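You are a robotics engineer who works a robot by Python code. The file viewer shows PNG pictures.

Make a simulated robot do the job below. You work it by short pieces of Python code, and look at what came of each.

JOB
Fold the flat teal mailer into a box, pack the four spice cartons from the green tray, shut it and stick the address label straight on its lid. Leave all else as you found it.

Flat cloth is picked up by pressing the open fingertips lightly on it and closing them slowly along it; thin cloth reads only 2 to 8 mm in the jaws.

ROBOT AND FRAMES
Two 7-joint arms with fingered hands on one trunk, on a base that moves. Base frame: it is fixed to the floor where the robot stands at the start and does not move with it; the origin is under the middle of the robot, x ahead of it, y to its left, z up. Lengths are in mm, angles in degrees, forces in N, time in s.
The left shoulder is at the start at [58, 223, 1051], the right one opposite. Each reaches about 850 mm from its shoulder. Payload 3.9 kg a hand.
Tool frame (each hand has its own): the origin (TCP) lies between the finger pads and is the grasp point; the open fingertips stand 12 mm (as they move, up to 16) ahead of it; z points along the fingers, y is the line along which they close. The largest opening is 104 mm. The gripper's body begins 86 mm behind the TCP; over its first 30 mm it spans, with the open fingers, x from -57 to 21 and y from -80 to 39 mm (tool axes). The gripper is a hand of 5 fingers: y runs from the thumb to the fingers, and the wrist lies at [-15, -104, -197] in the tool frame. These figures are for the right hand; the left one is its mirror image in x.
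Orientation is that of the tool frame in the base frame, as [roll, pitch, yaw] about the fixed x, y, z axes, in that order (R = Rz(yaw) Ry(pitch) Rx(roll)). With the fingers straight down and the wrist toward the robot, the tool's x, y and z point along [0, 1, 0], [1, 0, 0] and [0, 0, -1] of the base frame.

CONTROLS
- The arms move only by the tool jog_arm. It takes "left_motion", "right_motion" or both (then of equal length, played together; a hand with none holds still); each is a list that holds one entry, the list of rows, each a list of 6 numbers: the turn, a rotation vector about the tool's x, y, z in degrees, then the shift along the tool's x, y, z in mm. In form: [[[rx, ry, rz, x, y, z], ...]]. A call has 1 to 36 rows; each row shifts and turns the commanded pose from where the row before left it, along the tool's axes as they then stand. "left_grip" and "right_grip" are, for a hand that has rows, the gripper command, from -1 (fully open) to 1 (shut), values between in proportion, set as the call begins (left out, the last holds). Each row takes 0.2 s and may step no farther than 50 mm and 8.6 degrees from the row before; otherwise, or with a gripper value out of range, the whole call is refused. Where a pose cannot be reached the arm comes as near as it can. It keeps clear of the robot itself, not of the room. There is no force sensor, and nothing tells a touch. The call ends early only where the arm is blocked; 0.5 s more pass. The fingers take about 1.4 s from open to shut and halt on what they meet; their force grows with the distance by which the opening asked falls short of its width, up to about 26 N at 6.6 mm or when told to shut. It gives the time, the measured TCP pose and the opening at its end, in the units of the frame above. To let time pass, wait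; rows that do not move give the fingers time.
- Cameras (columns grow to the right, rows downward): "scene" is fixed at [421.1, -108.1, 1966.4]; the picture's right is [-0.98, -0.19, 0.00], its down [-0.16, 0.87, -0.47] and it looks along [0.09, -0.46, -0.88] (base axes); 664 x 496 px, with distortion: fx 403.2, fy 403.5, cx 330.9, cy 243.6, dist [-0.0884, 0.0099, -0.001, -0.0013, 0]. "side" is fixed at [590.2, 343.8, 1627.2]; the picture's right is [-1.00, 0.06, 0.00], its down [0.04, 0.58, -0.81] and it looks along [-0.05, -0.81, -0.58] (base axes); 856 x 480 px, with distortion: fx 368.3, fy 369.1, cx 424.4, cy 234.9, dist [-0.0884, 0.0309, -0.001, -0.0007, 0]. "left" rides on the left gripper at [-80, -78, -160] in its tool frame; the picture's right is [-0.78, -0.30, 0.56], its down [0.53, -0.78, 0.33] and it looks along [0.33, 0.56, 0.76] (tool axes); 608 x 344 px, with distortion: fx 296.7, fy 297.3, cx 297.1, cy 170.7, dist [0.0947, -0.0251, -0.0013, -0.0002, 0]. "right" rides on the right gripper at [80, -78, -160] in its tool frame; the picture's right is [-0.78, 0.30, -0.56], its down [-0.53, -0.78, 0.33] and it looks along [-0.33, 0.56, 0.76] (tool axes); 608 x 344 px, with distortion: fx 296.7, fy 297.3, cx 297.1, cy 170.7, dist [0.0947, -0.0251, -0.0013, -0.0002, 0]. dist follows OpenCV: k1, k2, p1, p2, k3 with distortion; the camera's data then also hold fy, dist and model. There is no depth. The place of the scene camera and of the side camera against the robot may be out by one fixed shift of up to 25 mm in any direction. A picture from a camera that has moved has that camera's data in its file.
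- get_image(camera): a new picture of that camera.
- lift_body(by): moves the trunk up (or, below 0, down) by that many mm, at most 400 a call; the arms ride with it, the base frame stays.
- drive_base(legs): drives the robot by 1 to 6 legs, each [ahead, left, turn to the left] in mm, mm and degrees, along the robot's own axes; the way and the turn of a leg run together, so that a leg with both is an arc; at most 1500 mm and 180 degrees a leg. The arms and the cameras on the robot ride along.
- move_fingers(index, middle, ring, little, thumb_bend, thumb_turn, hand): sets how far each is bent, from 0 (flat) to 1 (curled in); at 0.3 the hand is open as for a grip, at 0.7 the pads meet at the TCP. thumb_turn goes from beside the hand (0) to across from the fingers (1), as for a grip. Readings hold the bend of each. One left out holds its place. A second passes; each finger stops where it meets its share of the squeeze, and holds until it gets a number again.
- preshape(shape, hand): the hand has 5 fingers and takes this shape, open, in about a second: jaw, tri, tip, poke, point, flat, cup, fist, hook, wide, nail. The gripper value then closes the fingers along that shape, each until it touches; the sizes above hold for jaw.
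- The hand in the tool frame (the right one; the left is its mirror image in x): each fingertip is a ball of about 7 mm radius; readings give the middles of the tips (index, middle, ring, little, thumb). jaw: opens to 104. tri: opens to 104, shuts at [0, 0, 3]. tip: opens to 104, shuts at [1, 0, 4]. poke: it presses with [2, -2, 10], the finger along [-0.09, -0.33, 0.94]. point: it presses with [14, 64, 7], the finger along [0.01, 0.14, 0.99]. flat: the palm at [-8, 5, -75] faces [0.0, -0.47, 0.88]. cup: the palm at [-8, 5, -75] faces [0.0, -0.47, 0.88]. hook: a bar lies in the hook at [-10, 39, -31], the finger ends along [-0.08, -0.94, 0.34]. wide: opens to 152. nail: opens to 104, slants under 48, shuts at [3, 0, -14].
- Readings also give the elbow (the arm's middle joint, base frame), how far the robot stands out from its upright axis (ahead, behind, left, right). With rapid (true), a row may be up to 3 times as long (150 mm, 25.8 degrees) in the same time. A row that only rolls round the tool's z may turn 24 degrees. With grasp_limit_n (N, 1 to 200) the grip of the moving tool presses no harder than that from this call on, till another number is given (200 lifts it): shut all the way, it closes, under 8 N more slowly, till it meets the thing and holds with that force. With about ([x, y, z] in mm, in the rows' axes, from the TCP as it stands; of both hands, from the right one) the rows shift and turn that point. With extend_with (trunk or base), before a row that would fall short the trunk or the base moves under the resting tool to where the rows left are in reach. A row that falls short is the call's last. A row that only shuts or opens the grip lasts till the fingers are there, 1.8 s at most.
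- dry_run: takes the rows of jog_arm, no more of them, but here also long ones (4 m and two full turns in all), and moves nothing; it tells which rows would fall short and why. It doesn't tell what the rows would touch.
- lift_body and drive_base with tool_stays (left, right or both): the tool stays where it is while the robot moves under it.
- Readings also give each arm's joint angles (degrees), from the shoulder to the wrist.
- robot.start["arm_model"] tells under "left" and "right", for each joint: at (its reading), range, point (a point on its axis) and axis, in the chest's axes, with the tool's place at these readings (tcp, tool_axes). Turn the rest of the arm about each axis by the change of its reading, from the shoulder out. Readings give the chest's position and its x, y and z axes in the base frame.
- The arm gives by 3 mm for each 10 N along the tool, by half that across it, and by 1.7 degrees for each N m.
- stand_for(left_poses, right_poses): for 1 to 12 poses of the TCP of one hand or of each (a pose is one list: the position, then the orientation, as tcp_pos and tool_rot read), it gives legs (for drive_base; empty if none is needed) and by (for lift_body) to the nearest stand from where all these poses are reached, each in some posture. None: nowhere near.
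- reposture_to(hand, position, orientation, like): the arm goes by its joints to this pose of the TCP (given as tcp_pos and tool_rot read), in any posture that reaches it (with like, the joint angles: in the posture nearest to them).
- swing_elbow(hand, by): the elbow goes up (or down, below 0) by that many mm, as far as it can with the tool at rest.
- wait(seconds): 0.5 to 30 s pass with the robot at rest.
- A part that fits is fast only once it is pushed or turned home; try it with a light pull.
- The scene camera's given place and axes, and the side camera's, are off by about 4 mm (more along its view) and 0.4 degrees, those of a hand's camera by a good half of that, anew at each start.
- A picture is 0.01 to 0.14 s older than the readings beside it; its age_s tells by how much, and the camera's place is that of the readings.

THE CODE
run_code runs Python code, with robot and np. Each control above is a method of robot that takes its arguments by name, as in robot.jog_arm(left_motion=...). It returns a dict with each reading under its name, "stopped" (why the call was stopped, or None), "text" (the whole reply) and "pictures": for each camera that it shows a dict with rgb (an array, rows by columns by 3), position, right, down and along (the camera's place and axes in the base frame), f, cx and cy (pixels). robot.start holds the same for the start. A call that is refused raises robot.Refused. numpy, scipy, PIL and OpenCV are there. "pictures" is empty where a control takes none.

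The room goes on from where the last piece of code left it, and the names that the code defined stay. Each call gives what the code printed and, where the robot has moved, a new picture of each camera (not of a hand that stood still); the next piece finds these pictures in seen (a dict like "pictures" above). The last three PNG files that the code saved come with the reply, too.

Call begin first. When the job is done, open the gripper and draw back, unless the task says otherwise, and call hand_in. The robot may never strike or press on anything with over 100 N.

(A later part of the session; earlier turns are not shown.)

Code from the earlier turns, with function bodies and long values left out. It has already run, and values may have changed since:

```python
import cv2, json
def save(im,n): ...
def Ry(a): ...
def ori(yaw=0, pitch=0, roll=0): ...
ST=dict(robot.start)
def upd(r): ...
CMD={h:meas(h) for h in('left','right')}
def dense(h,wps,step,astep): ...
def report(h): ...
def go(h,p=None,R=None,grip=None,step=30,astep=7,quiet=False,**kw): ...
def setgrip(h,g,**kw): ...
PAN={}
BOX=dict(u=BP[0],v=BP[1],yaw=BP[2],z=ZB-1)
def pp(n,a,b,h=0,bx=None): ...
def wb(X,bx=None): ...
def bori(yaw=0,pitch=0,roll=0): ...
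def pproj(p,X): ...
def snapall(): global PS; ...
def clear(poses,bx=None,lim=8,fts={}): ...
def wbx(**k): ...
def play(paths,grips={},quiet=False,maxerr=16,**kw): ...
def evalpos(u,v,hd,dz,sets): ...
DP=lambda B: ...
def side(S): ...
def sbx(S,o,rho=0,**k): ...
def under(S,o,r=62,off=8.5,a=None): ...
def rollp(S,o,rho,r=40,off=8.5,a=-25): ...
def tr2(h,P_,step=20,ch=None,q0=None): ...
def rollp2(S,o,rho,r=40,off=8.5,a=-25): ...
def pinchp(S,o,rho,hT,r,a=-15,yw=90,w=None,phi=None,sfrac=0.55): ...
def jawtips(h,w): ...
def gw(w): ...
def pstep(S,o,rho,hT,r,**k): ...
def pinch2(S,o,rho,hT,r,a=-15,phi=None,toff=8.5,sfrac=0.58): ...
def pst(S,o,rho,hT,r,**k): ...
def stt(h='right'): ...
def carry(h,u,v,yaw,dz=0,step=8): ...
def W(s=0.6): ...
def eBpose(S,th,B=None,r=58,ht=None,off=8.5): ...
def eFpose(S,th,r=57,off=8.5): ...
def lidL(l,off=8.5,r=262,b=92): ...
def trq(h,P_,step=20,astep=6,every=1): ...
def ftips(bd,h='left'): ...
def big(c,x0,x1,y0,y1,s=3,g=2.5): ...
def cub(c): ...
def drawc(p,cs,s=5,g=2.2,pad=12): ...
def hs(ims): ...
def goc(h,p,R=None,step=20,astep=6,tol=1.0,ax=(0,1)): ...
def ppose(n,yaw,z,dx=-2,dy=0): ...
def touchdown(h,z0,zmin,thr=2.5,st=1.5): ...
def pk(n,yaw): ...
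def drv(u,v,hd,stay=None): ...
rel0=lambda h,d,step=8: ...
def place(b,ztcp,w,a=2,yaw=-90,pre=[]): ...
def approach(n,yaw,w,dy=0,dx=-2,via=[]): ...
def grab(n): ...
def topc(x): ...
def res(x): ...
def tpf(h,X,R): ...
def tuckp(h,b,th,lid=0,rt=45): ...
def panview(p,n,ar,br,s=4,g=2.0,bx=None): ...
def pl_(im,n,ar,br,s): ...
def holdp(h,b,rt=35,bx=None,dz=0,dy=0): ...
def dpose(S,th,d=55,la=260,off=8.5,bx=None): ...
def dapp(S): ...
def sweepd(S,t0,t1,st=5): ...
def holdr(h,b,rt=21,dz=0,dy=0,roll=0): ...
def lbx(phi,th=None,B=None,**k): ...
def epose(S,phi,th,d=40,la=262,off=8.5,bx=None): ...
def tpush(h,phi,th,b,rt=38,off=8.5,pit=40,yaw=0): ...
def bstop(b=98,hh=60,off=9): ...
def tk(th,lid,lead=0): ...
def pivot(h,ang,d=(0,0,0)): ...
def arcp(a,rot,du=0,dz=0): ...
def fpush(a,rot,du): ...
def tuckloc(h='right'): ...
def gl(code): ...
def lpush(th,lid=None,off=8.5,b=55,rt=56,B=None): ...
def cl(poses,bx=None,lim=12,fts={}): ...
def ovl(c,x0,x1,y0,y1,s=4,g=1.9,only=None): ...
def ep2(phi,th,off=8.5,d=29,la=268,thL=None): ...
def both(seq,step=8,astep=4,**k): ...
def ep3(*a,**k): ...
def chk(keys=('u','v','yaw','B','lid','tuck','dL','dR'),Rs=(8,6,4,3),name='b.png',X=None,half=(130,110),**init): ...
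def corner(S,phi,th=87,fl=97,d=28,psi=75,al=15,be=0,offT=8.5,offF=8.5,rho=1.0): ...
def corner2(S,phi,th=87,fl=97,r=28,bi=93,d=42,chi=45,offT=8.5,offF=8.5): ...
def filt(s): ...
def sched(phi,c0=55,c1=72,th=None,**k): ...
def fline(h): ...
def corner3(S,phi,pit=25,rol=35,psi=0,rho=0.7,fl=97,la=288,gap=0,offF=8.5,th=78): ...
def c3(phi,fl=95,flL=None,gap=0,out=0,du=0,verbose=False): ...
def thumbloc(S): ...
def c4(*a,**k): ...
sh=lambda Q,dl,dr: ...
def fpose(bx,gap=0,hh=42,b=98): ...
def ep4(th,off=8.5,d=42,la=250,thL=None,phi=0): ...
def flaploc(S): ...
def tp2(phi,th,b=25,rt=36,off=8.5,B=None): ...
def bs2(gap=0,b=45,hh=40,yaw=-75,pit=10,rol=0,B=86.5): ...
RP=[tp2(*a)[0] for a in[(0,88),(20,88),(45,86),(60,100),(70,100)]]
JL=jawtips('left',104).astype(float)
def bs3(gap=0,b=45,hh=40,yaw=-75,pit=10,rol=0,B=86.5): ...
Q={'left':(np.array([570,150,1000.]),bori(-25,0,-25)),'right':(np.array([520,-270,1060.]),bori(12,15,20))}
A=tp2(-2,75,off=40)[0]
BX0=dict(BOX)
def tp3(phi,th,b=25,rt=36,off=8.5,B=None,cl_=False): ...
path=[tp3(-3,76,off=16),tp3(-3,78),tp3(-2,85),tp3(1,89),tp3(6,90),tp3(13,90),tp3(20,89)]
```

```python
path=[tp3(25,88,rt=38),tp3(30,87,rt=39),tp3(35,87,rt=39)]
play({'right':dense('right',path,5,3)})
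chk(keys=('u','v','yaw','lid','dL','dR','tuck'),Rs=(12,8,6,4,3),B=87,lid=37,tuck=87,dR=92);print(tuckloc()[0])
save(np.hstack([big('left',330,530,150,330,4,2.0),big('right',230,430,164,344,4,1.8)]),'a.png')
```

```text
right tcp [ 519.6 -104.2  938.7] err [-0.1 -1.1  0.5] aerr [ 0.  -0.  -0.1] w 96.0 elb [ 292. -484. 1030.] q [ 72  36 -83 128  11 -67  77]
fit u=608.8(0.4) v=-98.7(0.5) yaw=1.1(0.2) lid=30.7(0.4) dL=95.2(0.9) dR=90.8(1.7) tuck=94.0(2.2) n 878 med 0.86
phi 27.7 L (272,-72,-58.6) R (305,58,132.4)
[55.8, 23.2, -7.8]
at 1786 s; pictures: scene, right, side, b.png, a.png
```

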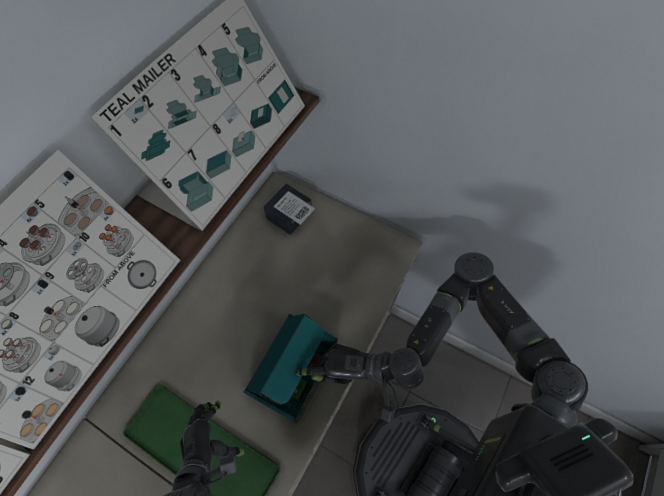

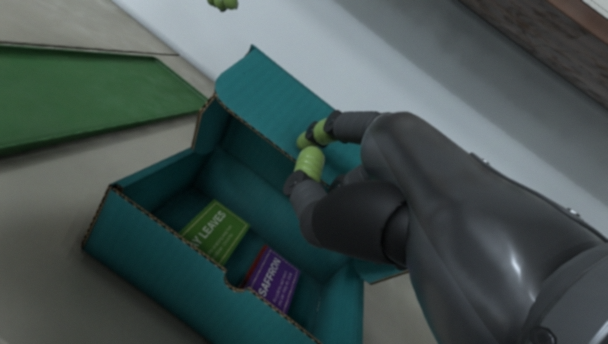

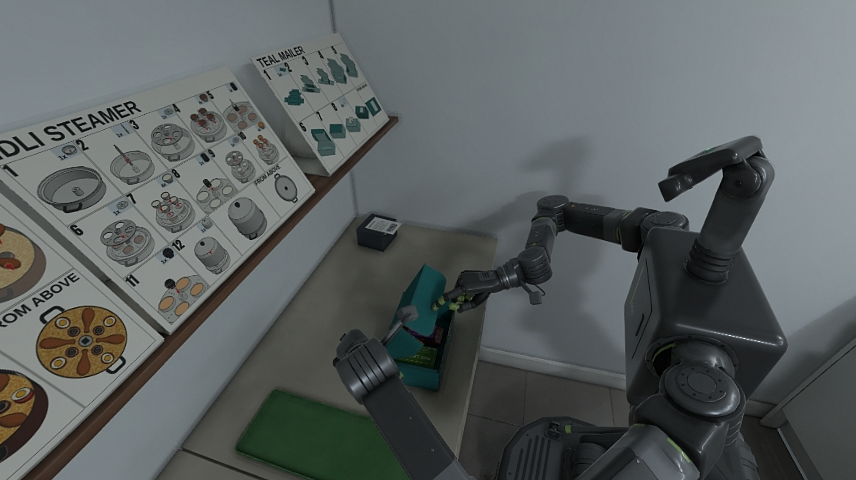

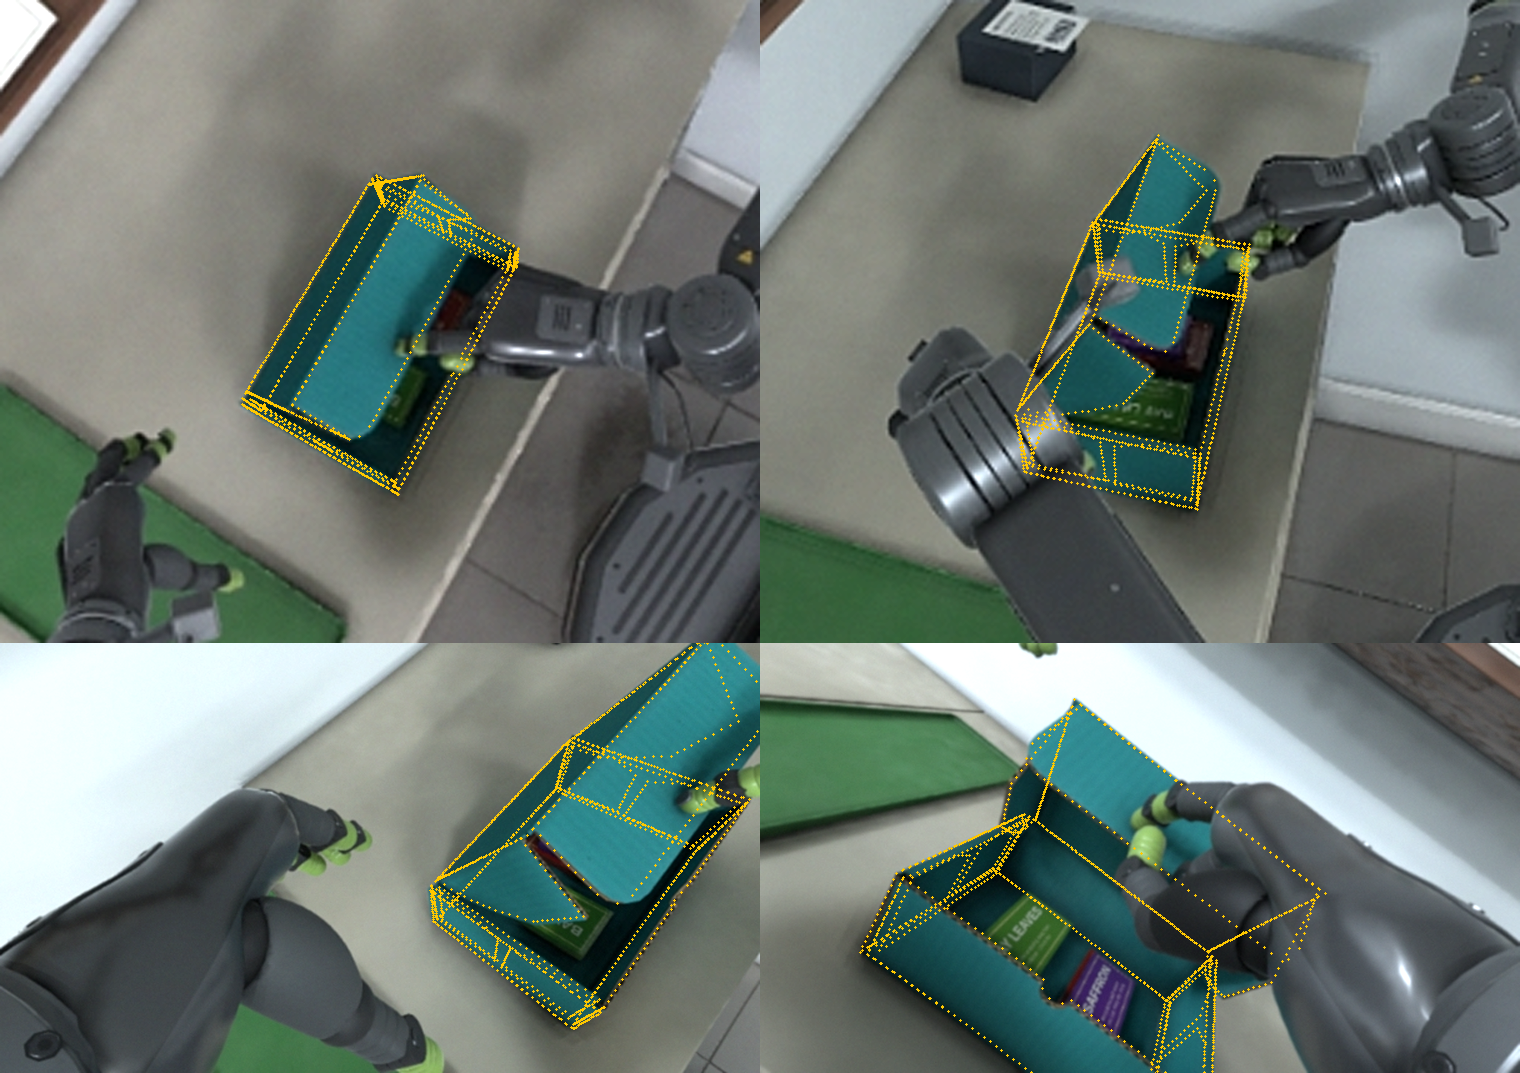

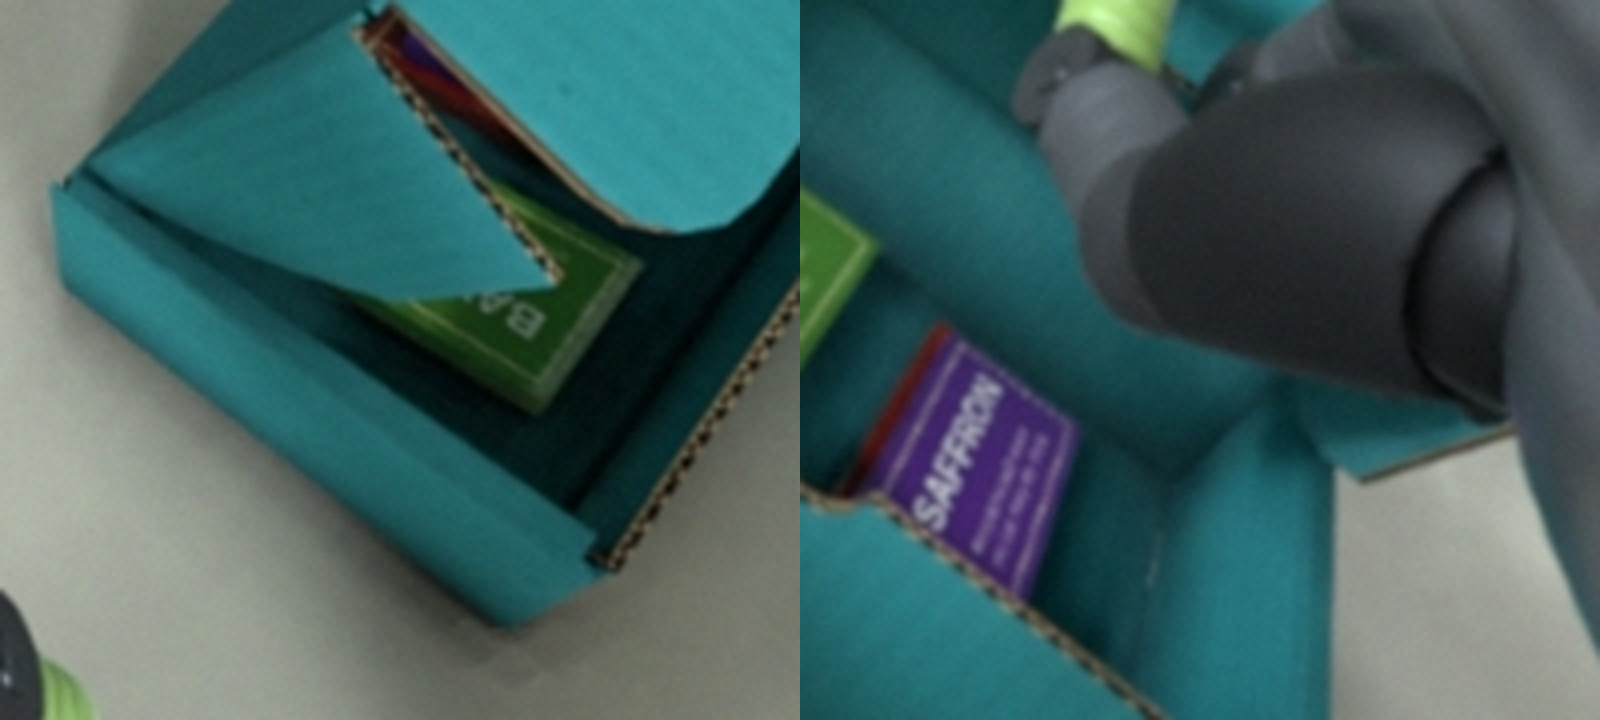

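```python
X=pp('dR',180,-140,0)
ims=[]
for c,s,g in(('scene',12,2.4),('side',12,2.0),('right',7,2.0)):
    uv,_=pproj(PS[c],X[None]);x,y=uv[0].round().astype(int);hw=int(300/s)
    y=min(y,PS[c]['rgb'].shape[0]-hw)
    a=big(c,x-hw,x+hw,y-hw,y+hw,s,g);b_=ovl(c,x-hw,x+hw,y-hw,y+hw,s,g,['dR','iR','sR','lid'])
    ims.append(np.vstack([cv2.resize(a,(600,600)),cv2.resize(b_,(600,600))]))
save(np.hstack(ims),'a.png')
print({k:BOX[k] for k in('oR','sR','iR','oL','sL','iL')})
for S in 'LR':
    sg=side(S)[1]
    print(S,[wb(pp('d'+S,la,sg*(110+d),-1.5)).round(1).tolist() for la,d in((159,15),(170,33),(190,49),(219,67))])
print(wb(pp('sR',0,PAN['sR']['poly'][:,1].min(),-1.5)),PAN['sR']['poly'],PAN['iR']['poly'][:4])
```

```text
{'oR': 89.5, 'sR': 90, 'iR': 90, 'oL': 89.5, 'sL': 90, 'iL': 90}
L [[63.6, 110.1, 74.6], [42.7, 108.5, 76.0], [19.2, 107.1, 86.4], [-10.1, 105.4, 103.7]]
R [[63.7, -111.3, 74.7], [42.6, -111.0, 76.0], [19.2, -110.8, 86.3], [-10.2, -110.6, 103.6]]
[   0.  -114.2   77.6] [[ -73.  -197.5    0. ]
 [  73.  -197.5    0. ]
 [  73.  -205.     0. ]
 [ -73.  -205.     0. ]] [[ -73. -205.    0.]
 [  73. -205.    0.]
 [  71. -279.    0.]
 [ -71. -279.    0.]]
at 1786 s; pictures: a.png
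```

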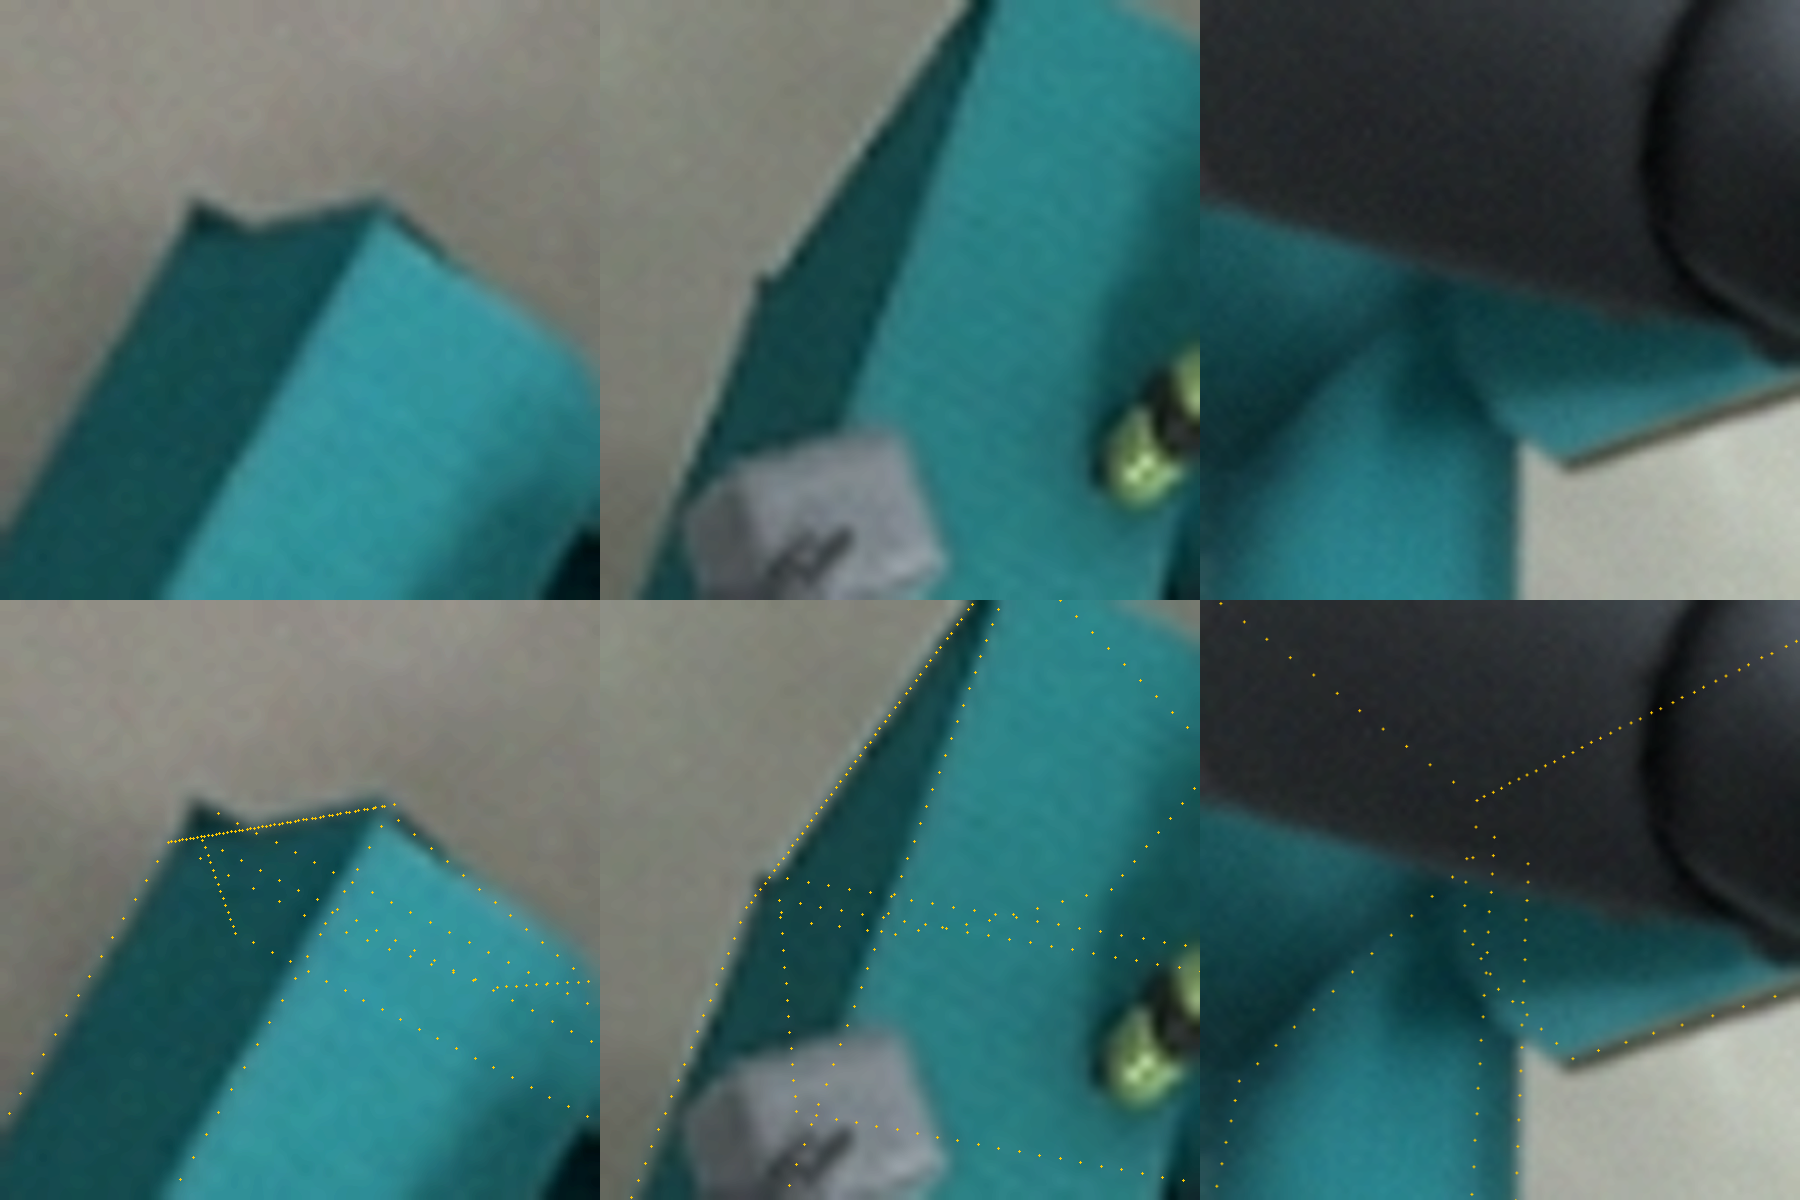

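```python
BX0.update(u=609,v=-98.7,yaw=1.1)
def lp(phi,off=8.5,la=278,b=28,cl_=False,th=88):
    bx=dict(BX0);bx.update(B=87,lid=phi+3,tuck=th);R=ori(BX0['yaw']-68,0,-6)
    R=Ry(-(phi-28)*0.4)@R
    P=(pp('lid',la,b,-off,bx)-R@JL[0],R)
    if cl_: print(phi,P[0].round(0),clear({'left':P,'right':None},bx,lim=12,fts={'left':JL}))
    return P
for p in (28,35,45,55): lp(p,cl_=True)
wp=[(np.array([660,60,1030.]),ori(-50,0,-15)),(lp(28,45)[0]+[0,0,40],lp(28)[1]),lp(28,25)]
for q in dense('left',wp,30,10): print(clear({'left':q,'right':None},lim=15),end='|')
print();print(tr2('left',wp+[lp(28),lp(45),lp(55)]))
```

```text
28 [620. -13. 978.] l.f0-lid:-1 l.f1-lid:11 l.f0-tuck:10 r.f0-tuck:-7 HANDS f0-f0:54
35 [606. -14. 970.] l.f0-lid:0 l.f1-lid:10 l.f0-tuck:11 r.f0-tuck:0 HANDS f0-f0:40
45 [588. -14. 956.] l.f0-lid:-1 l.f1-lid:9 r.f0-lid:6 r.f0-tuck:3 HANDS f0-f0:22
55 [573. -14. 939.] l.f0-lid:-1 l.f1-lid:8 HANDS f0-f0:4
r.f0-tuck:-1 HANDS f0-f0:168|r.f0-tuck:-1 HANDS f0-f0:156|r.f0-tuck:-1 HANDS f0-f0:147|r.f0-tuck:-1 HANDS f0-f0:129|r.f0-tuck:-1 HANDS f0-f0:114|r.f0-tuck:-1 HANDS f0-f0:104|r.f0-tuck:-1 HANDS f0-f0:85|r.f0-tuck:-1 HANDS f0-f0:70|
end [ 76.  45. -67. 106.  79. -62.  -4.] minm 37 maxdq 7 err 0 elbv 284..388
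at 1786 s; pictures: none, as the robot has not moved
```

```python
play({'left':dense('left',wp,20,5)},quiet=True)
play({'left':dense('left',[lp(28,11),lp(31),lp(34)],3,3)})
chk(keys=('u','v','yaw','lid','dL','dR','tuck'),Rs=(12,8,6,4,3),B=87,lid=35,tuck=89,dR=92);print(tuckloc()[0])
```

```text
left tcp [609.6 -13.2 972.1] err [1.8 0.4 0.4] aerr [0.  0.  0.3] w 102.7 elb [ 403.  315. 1071.] q [ 79  38 -61  89  88 -73 -12]
fit u=611.6(0.6) v=-98.9(0.5) yaw=0.5(0.3) lid=35.9(0.3) dL=94.5(1.0) dR=89.9(1.8) tuck=84.4(1.9) n 597 med 0.89
phi 32.9 L (278,0,80.3) R (311,44,135.2)
[45.6, 25.1, -4.6]
at 1792 s; pictures: scene, right, left, side, b.png
```

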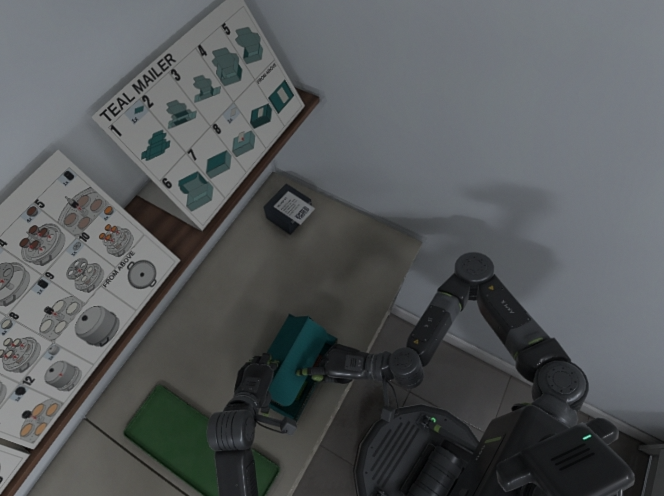

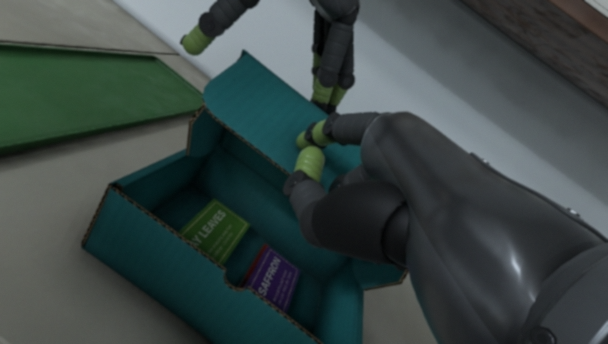

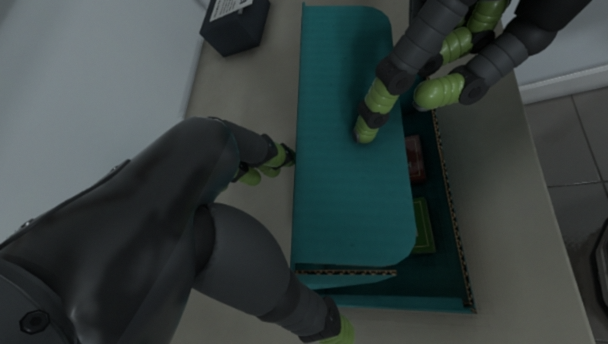

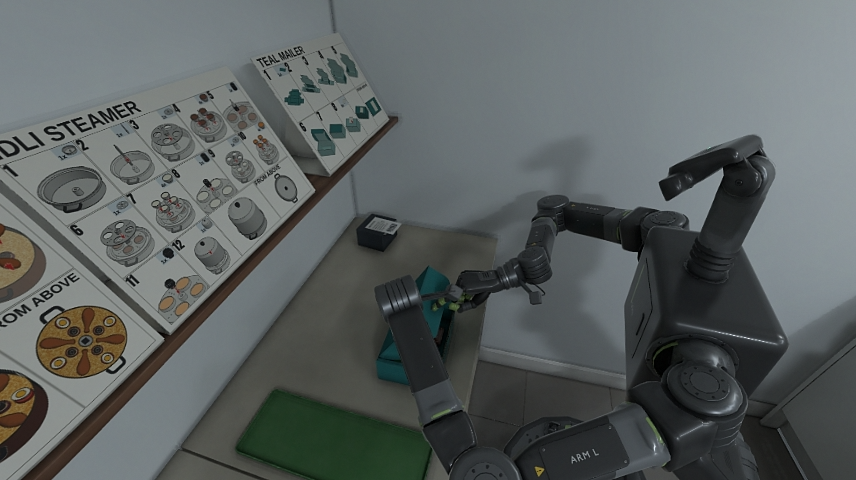

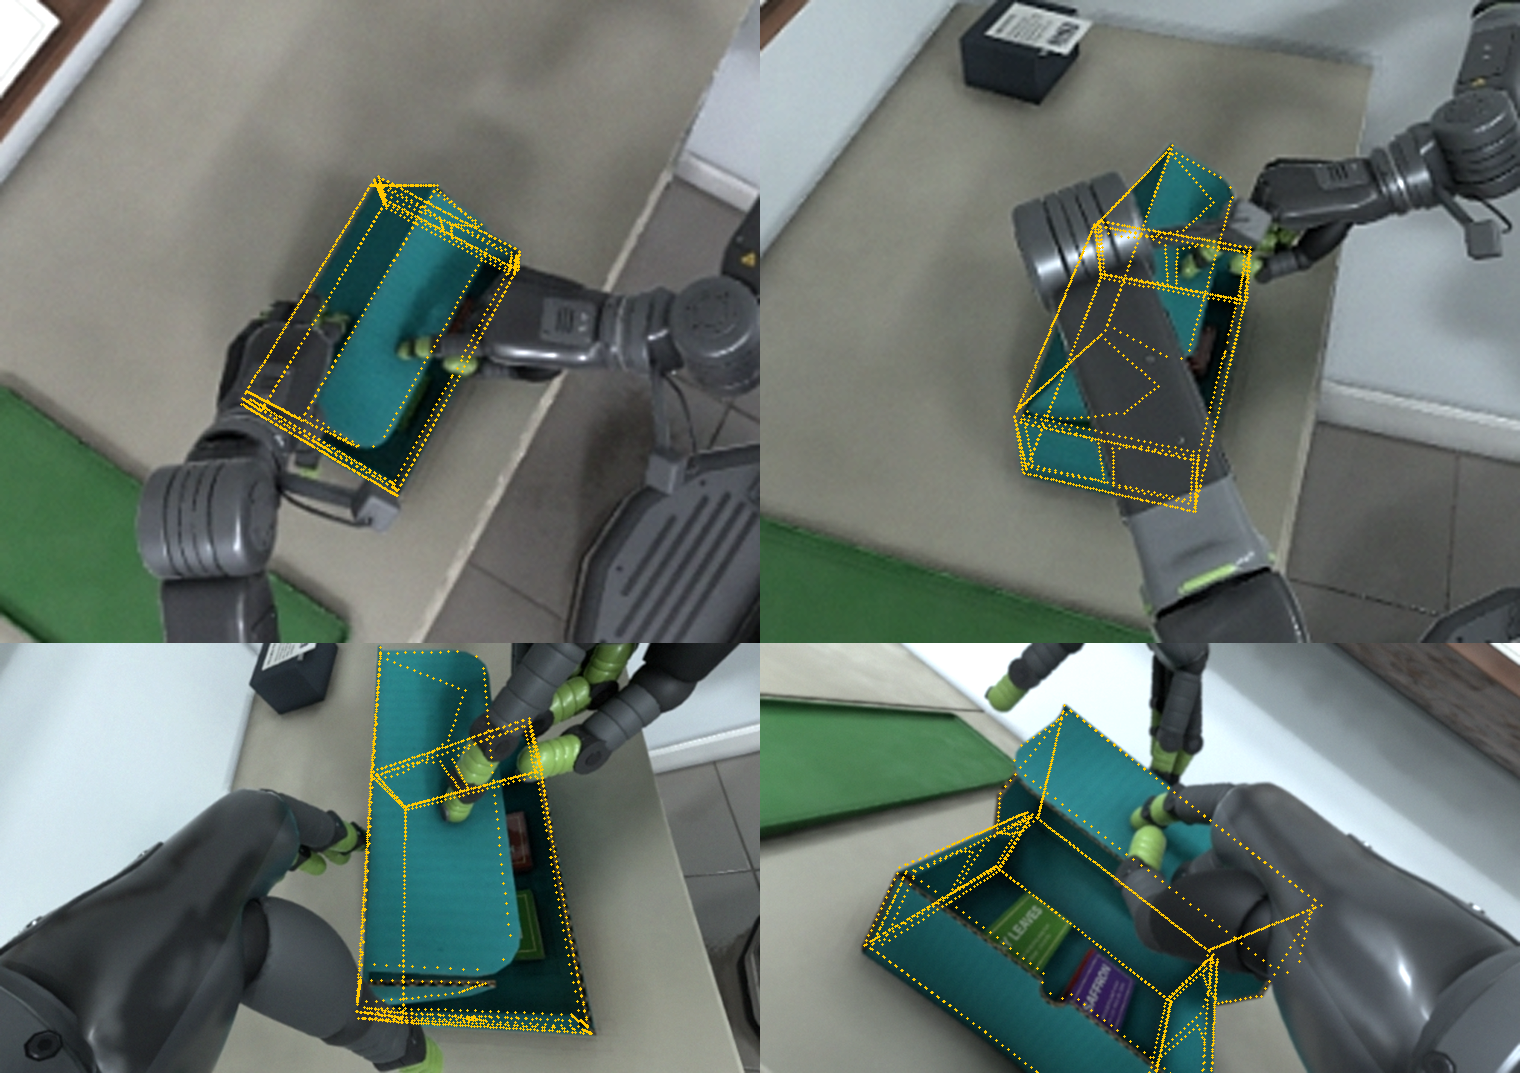

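```python
BX0.update(u=610,yaw=0.8)
seq=[{'left':lp(p),'right':tp3(p-1,t,rt=r,b=b_)} for p,t,r,b_ in[(38,86,46,24),(43,84,48,22),(49,80,50,16),(55,76,52,10)]]
for h in('left','right'): print(tr2(h,[q[h] for q in seq]))
print(clear(seq[-1],lbx(55,77),lim=12))
both(seq,step=5)
chk(keys=('u','v','yaw','lid','tuck'),Rs=(12,8,6,4,3),B=87,lid=57,tuck=79,dR=91,dL=94);print(tuckloc()[0])
```

```text
end [ 76.  45. -66. 105.  79. -62.  -5.] minm 39 maxdq 4 err 0 elbv 326..351
end [ 27.  33. -56. 132. -12. -56.  55.] minm 11 maxdq 12 err 0 elbv -475..-453
l.f0-lid:0 l.f1-lid:9 r.f0-tuck:0 HANDS f0-f0:57
left tcp [574.3 -12.6 939.5] err [-0.1  1.6  0.1] aerr [-0.2 -0.  -0. ] w 103.2 elb [ 378.  351. 1055.] q [ 74  45 -63 105  79 -63  -6]
right tcp [ 479.9 -116.1  883. ] err [ 0.2 -0.1 -0. ] aerr [-0.1  0.  -0.1] w 95.8 elb [ 237. -504.  976.] q [ 57  40 -88 132 -17 -64  85]
fit u=607.7(0.4) v=-99.2(0.6) yaw=1.1(0.3) lid=56.2(0.4) tuck=75.8(1.7) n 757 med 0.87
phi 53.2 L (276,-2,80.5) R (320,52,119.8)
[53.3, 10.7, -5.2]
at 1796 s; pictures: scene, right, left, side, b.png
```

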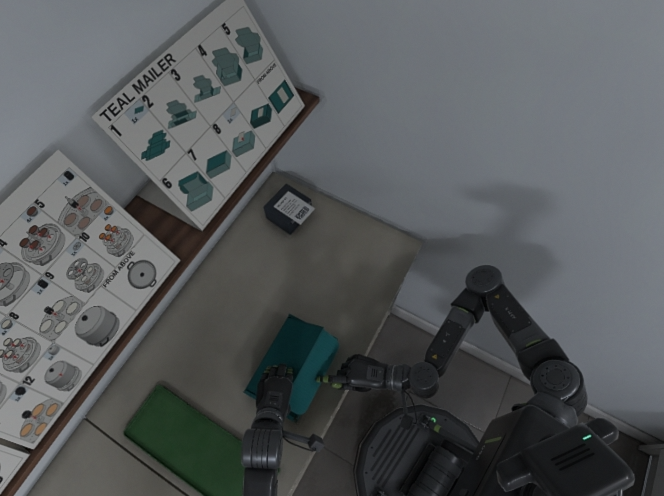

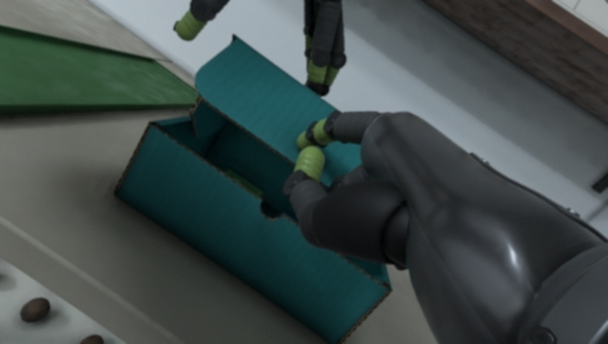

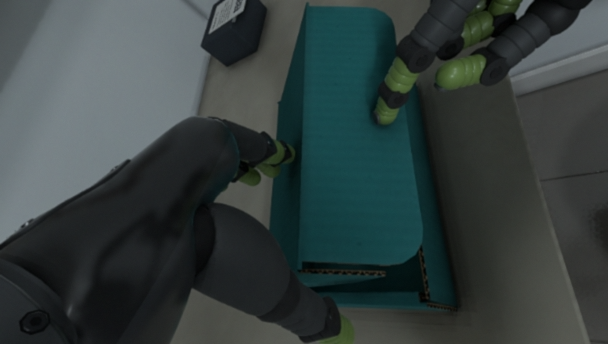

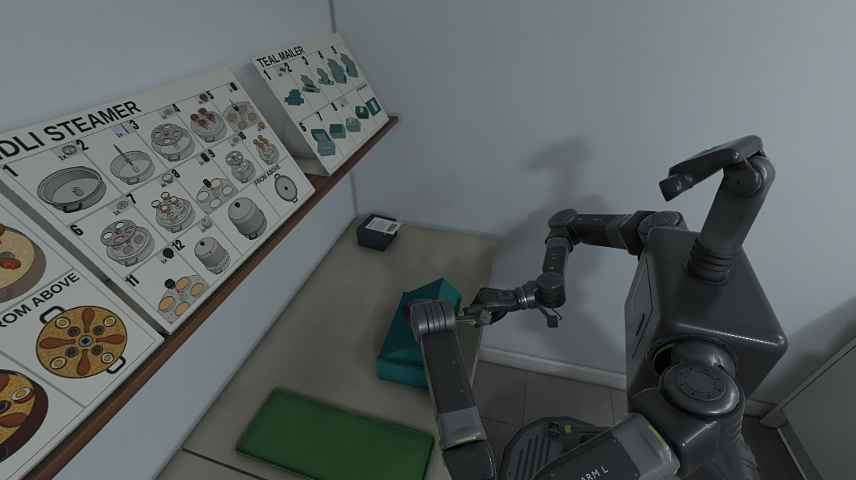

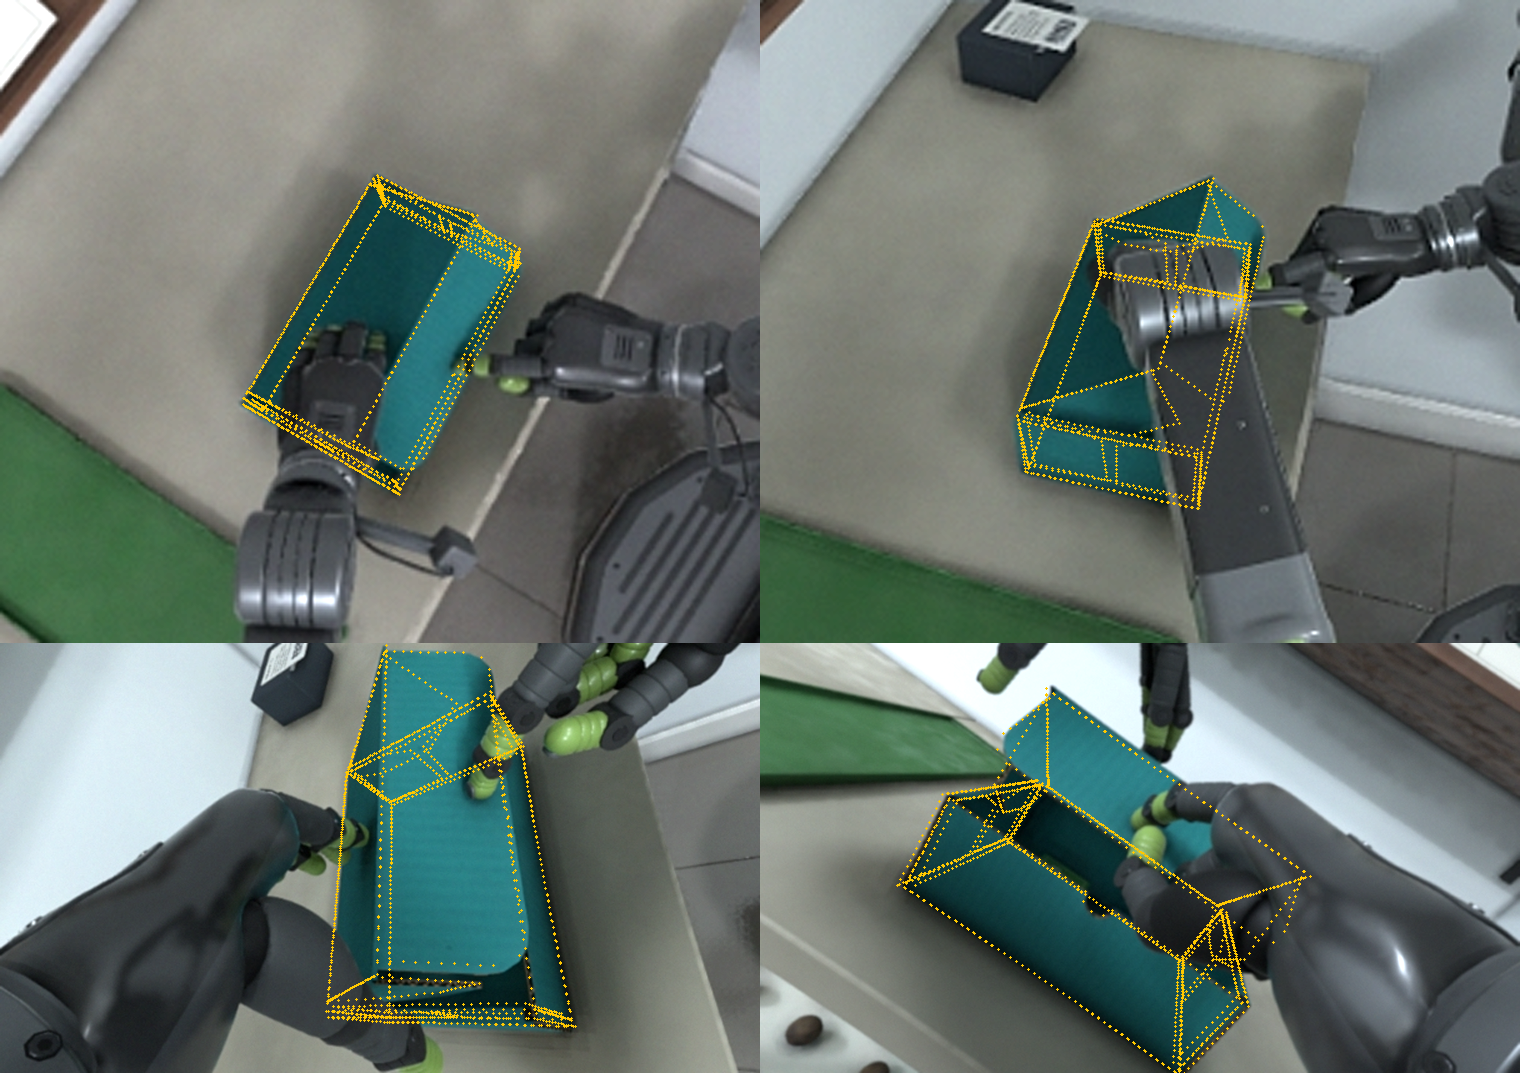

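```python
BX0.update(u=608.5,v=-99,yaw=1.0)
def tipgap():
    x=wb(pp('tuck',370,0,-1.5));f=wb(pp('F',-152.5,50,1.5));return 'tuck tip a %.1f h %.1f | wall inner top a %.1f h %.1f'%(x[0],x[2],f[0],f[2])
seq=[{'left':lp(p),'right':tp3(p-1.5,t,rt=r,b=8,off=7)} for p,t,r in[(58,78,50),(60,84,49),(61,94,48),(61.5,102,48)]]
for h in('left','right'): print(tr2(h,[q[h] for q in seq]))
print(clear(seq[-1],lbx(60,102),lim=12))
both(seq,step=6)
chk(keys=('u','v','yaw','lid','tuck'),Rs=(12,8,6,4,3),B=87,lid=63,tuck=98);print(tuckloc()[0],tipgap())
```

```text
end [ 73.  46. -66. 109.  74. -60.  -2.] minm 34 maxdq 2 err 0 elbv 355..358
end [ 24.  33. -56. 126. -19. -47.  59.] minm 12 maxdq 17 err 0 elbv -487..-451
l.f0-lid:-1 l.f1-lid:6 r.f0-tuck:-4 HANDS f0-f0:47
left tcp [563.2 -15.9 926.5] err [-1.2 -1.2 -0.4] aerr [-0.3 -0.1  0.3] w 103.2 elb [ 370.  357. 1048.] q [ 72  46 -64 110  74 -61  -2]
right tcp [ 493.  -119.3  851.5] err [-2.2 -1.6  0.3] aerr [ 0.1 -0.1 -0. ] w 95.8 elb [ 228. -498.  960.] q [ 53  40 -89 126 -27 -58  90]
fit u=615.7(0.4) v=-97.5(0.5) yaw=2.6(0.3) lid=63.8(0.3) tuck=90.3(1.3) n 805 med 0.74
phi 60.8 L (285,1,84.7) R (307,53,116.1)
[51.4, 7.0, -6.3] tuck tip a -84.7 h 90.0 | wall inner top a -75.8 h 76.0
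at 1798 s; pictures: scene, right, left, side, b.png
```

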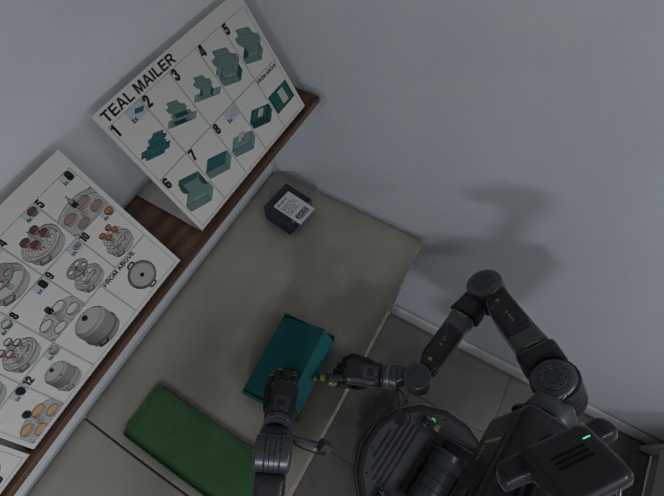

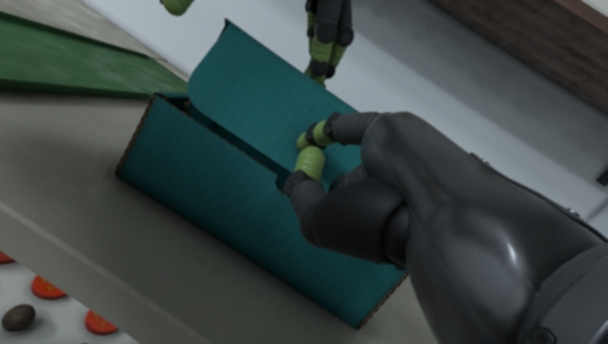

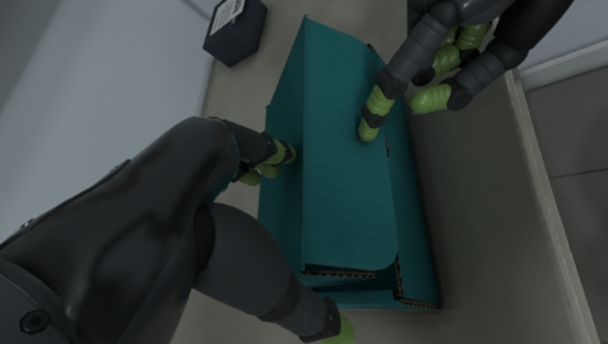

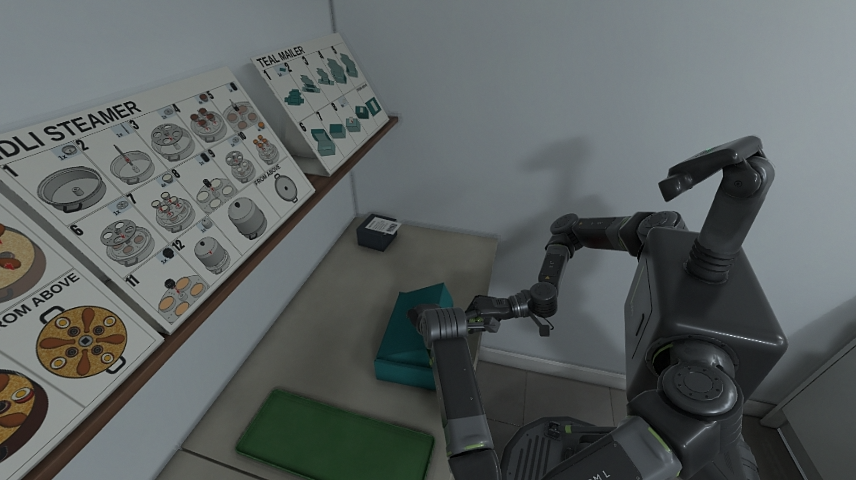

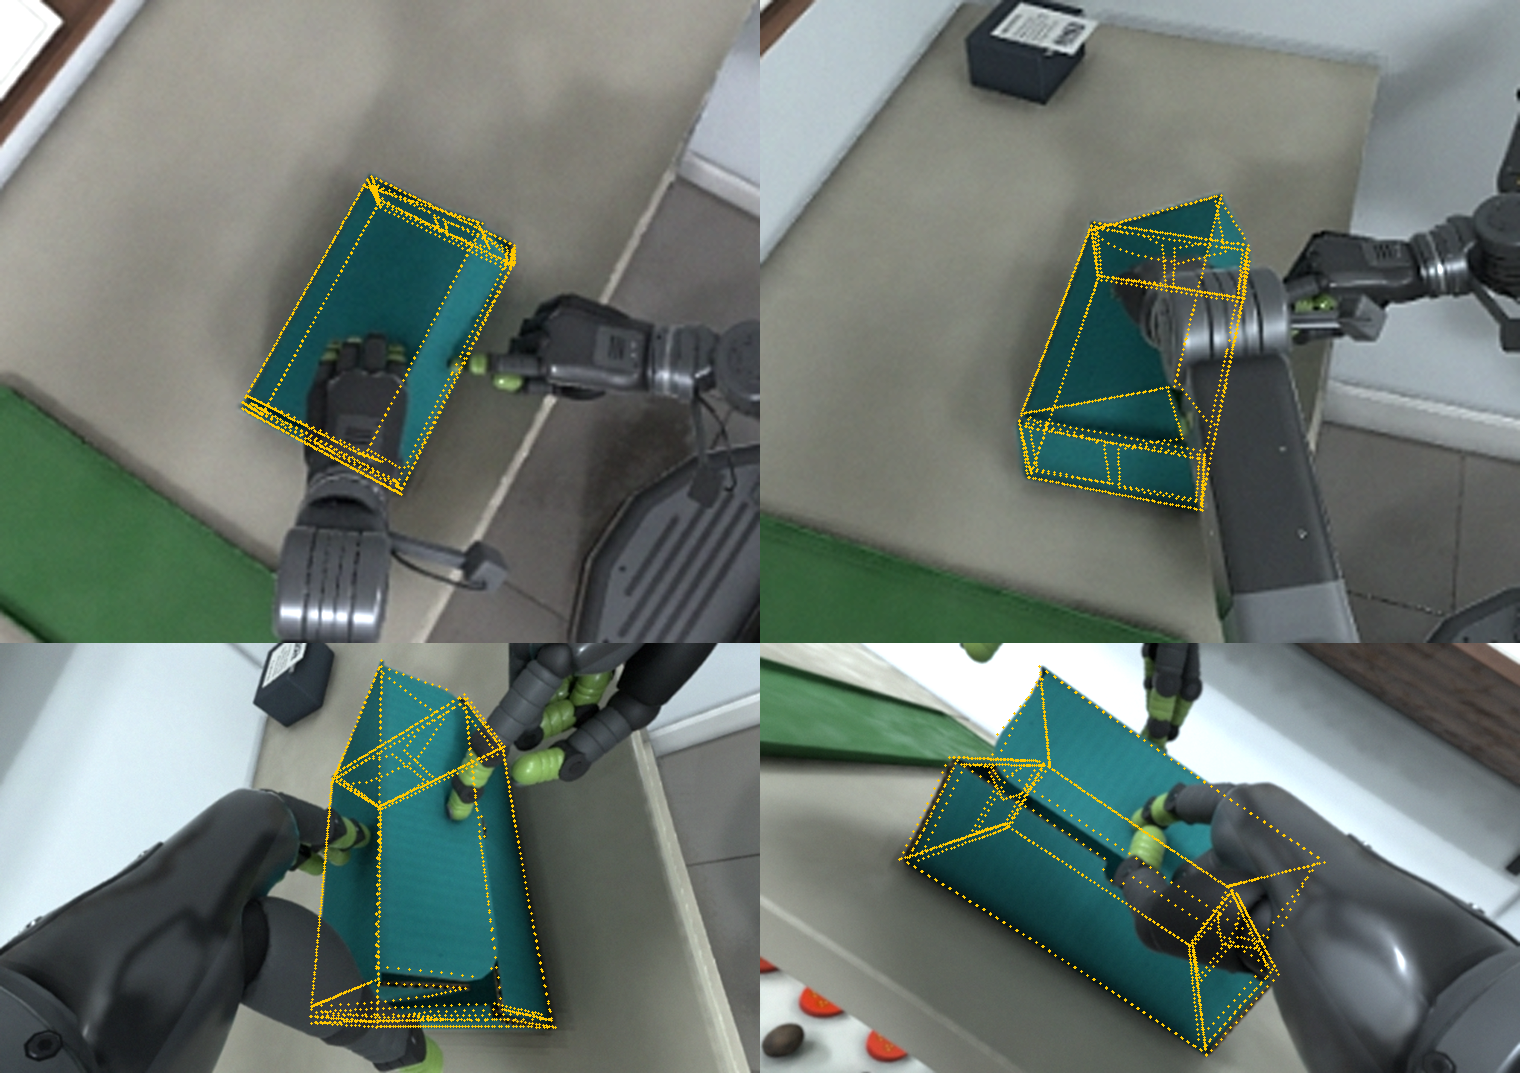

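```python
BX0.update(u=615.7,v=-97.5,yaw=2.6)
play({'right':dense('right',[tp3(60.5,85,rt=51,b=7,off=7),tp3(60.5,72,rt=51,b=7,off=12)],8,4)},quiet=True)
def span(phi,bi=-15,hi=62,la=240,tilt=0,gap=0,offT=8.5,B=86.5):
    bx=dict(BX0);bx.update(B=B,lid=phi+90-B,tuck=78)
    I=pp('B',76+hi,bi,-9-gap,bx);dt=JL[0]-JL[4];L=np.linalg.norm(dt)
    T0=pp('lid',la,bi,-offT,bx);db=np.sqrt(L*L-np.sum((I-T0)**2));Tp=pp('lid',la,bi+db,-offT,bx)
    e1=(I-Tp)/L;w=np.array([0,0,-1.]);e2=w-e1*(w@e1);e2/=np.linalg.norm(e2)
    e2=np.cos(np.radians(tilt))*e2+np.sin(np.radians(tilt))*np.cross(e1,e2)
    f1=dt/L;f2=np.array([0,0,1.]);f2=f2-f1*(f2@f1);f2/=np.linalg.norm(f2)
    R=np.stack([e1,e2,np.cross(e1,e2)],1)@np.stack([f1,f2,np.cross(f1,f2)],1).T
    return (I-R@JL[0],R),bx,round(bi+db)
for bi,hi,la,tilt in[(-15,62,240,0),(-15,62,240,20),(-15,66,225,0),(-15,66,225,20),(0,66,232,10),(0,66,232,30)]:
    P,bx,tb=span(61,bi,hi,la,tilt);up=(P[0]+[0,0,45],P[1]);dn=(P[0]+[0,0,-38],P[1])
    print(bi,hi,la,tilt,'thumb b',tb,'z',P[1][:,2].round(2),tr2('left',[up,P,dn]),'|',clear({'left':P,'right':tp3(61,100,rt=48,b=0)},bx,lim=10))
```

```text
-15 62 240 0 thumb b 44 z [-0.5  0.3 -0.8] end [ 85.  -2. -79.  28.  74. -83.   6.] minm 20 maxdq 18 err 0 elbv 88..338 | l.f0-B:0 l.f1-B:9 l.f0-lid:4 l.th-lid:-3 r.f0-tuck:-8 HANDS th-f0:77
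-15 62 240 20 thumb b 44 z [-0.2  0.6 -0.8] end [ 86.  -4. -86.  38.  62. -85.   8.] minm 19 maxdq 15 err 0 elbv 80..337 | l.f0-B:0 l.f0-lid:1 l.th-lid:-3 r.f0-tuck:-8 HANDS th-f0:77
-15 66 225 0 thumb b 67 z [-0.3  0.3 -0.9] end [ 84.   6. -79.  42.  75. -78.  -2.] minm 29 maxdq 15 err 0 elbv 137..335 | l.f0-B:0 l.f0-lid:2 l.th-lid:-3 r.f0-tuck:-8 HANDS th-f0:98
-15 66 225 20 thumb b 67 z [-0.   0.5 -0.8] end [ 84.   7. -85.  57.  60. -78.   4.] minm 30 maxdq 11 err 0 elbv 143..335 | l.f0-B:-1 l.f0-lid:-1 l.th-lid:-3 r.f0-tuck:-8 HANDS th-f0:88
0 66 232 10 thumb b 74 z [-0.2  0.4 -0.9] end [ 85.   8. -84.  50.  69. -80.   6.] minm 30 maxdq 11 err 0 elbv 144..339 | l.f0-B:0 l.f0-lid:1 l.th-lid:-3 r.f0-tuck:-8 HANDS th-f0:98
0 66 232 30 thumb b 74 z [ 0.   0.6 -0.8] end [ 85.   7. -90.  61.  54. -82.   9.] minm 29 maxdq 9 err 0 elbv 139..338 | l.f0-B:-2 l.f0-lid:-2 l.th-lid:-3 r.f0-tuck:-8 HANDS cam-palm:70
at 1799 s; pictures: scene, right, side
```

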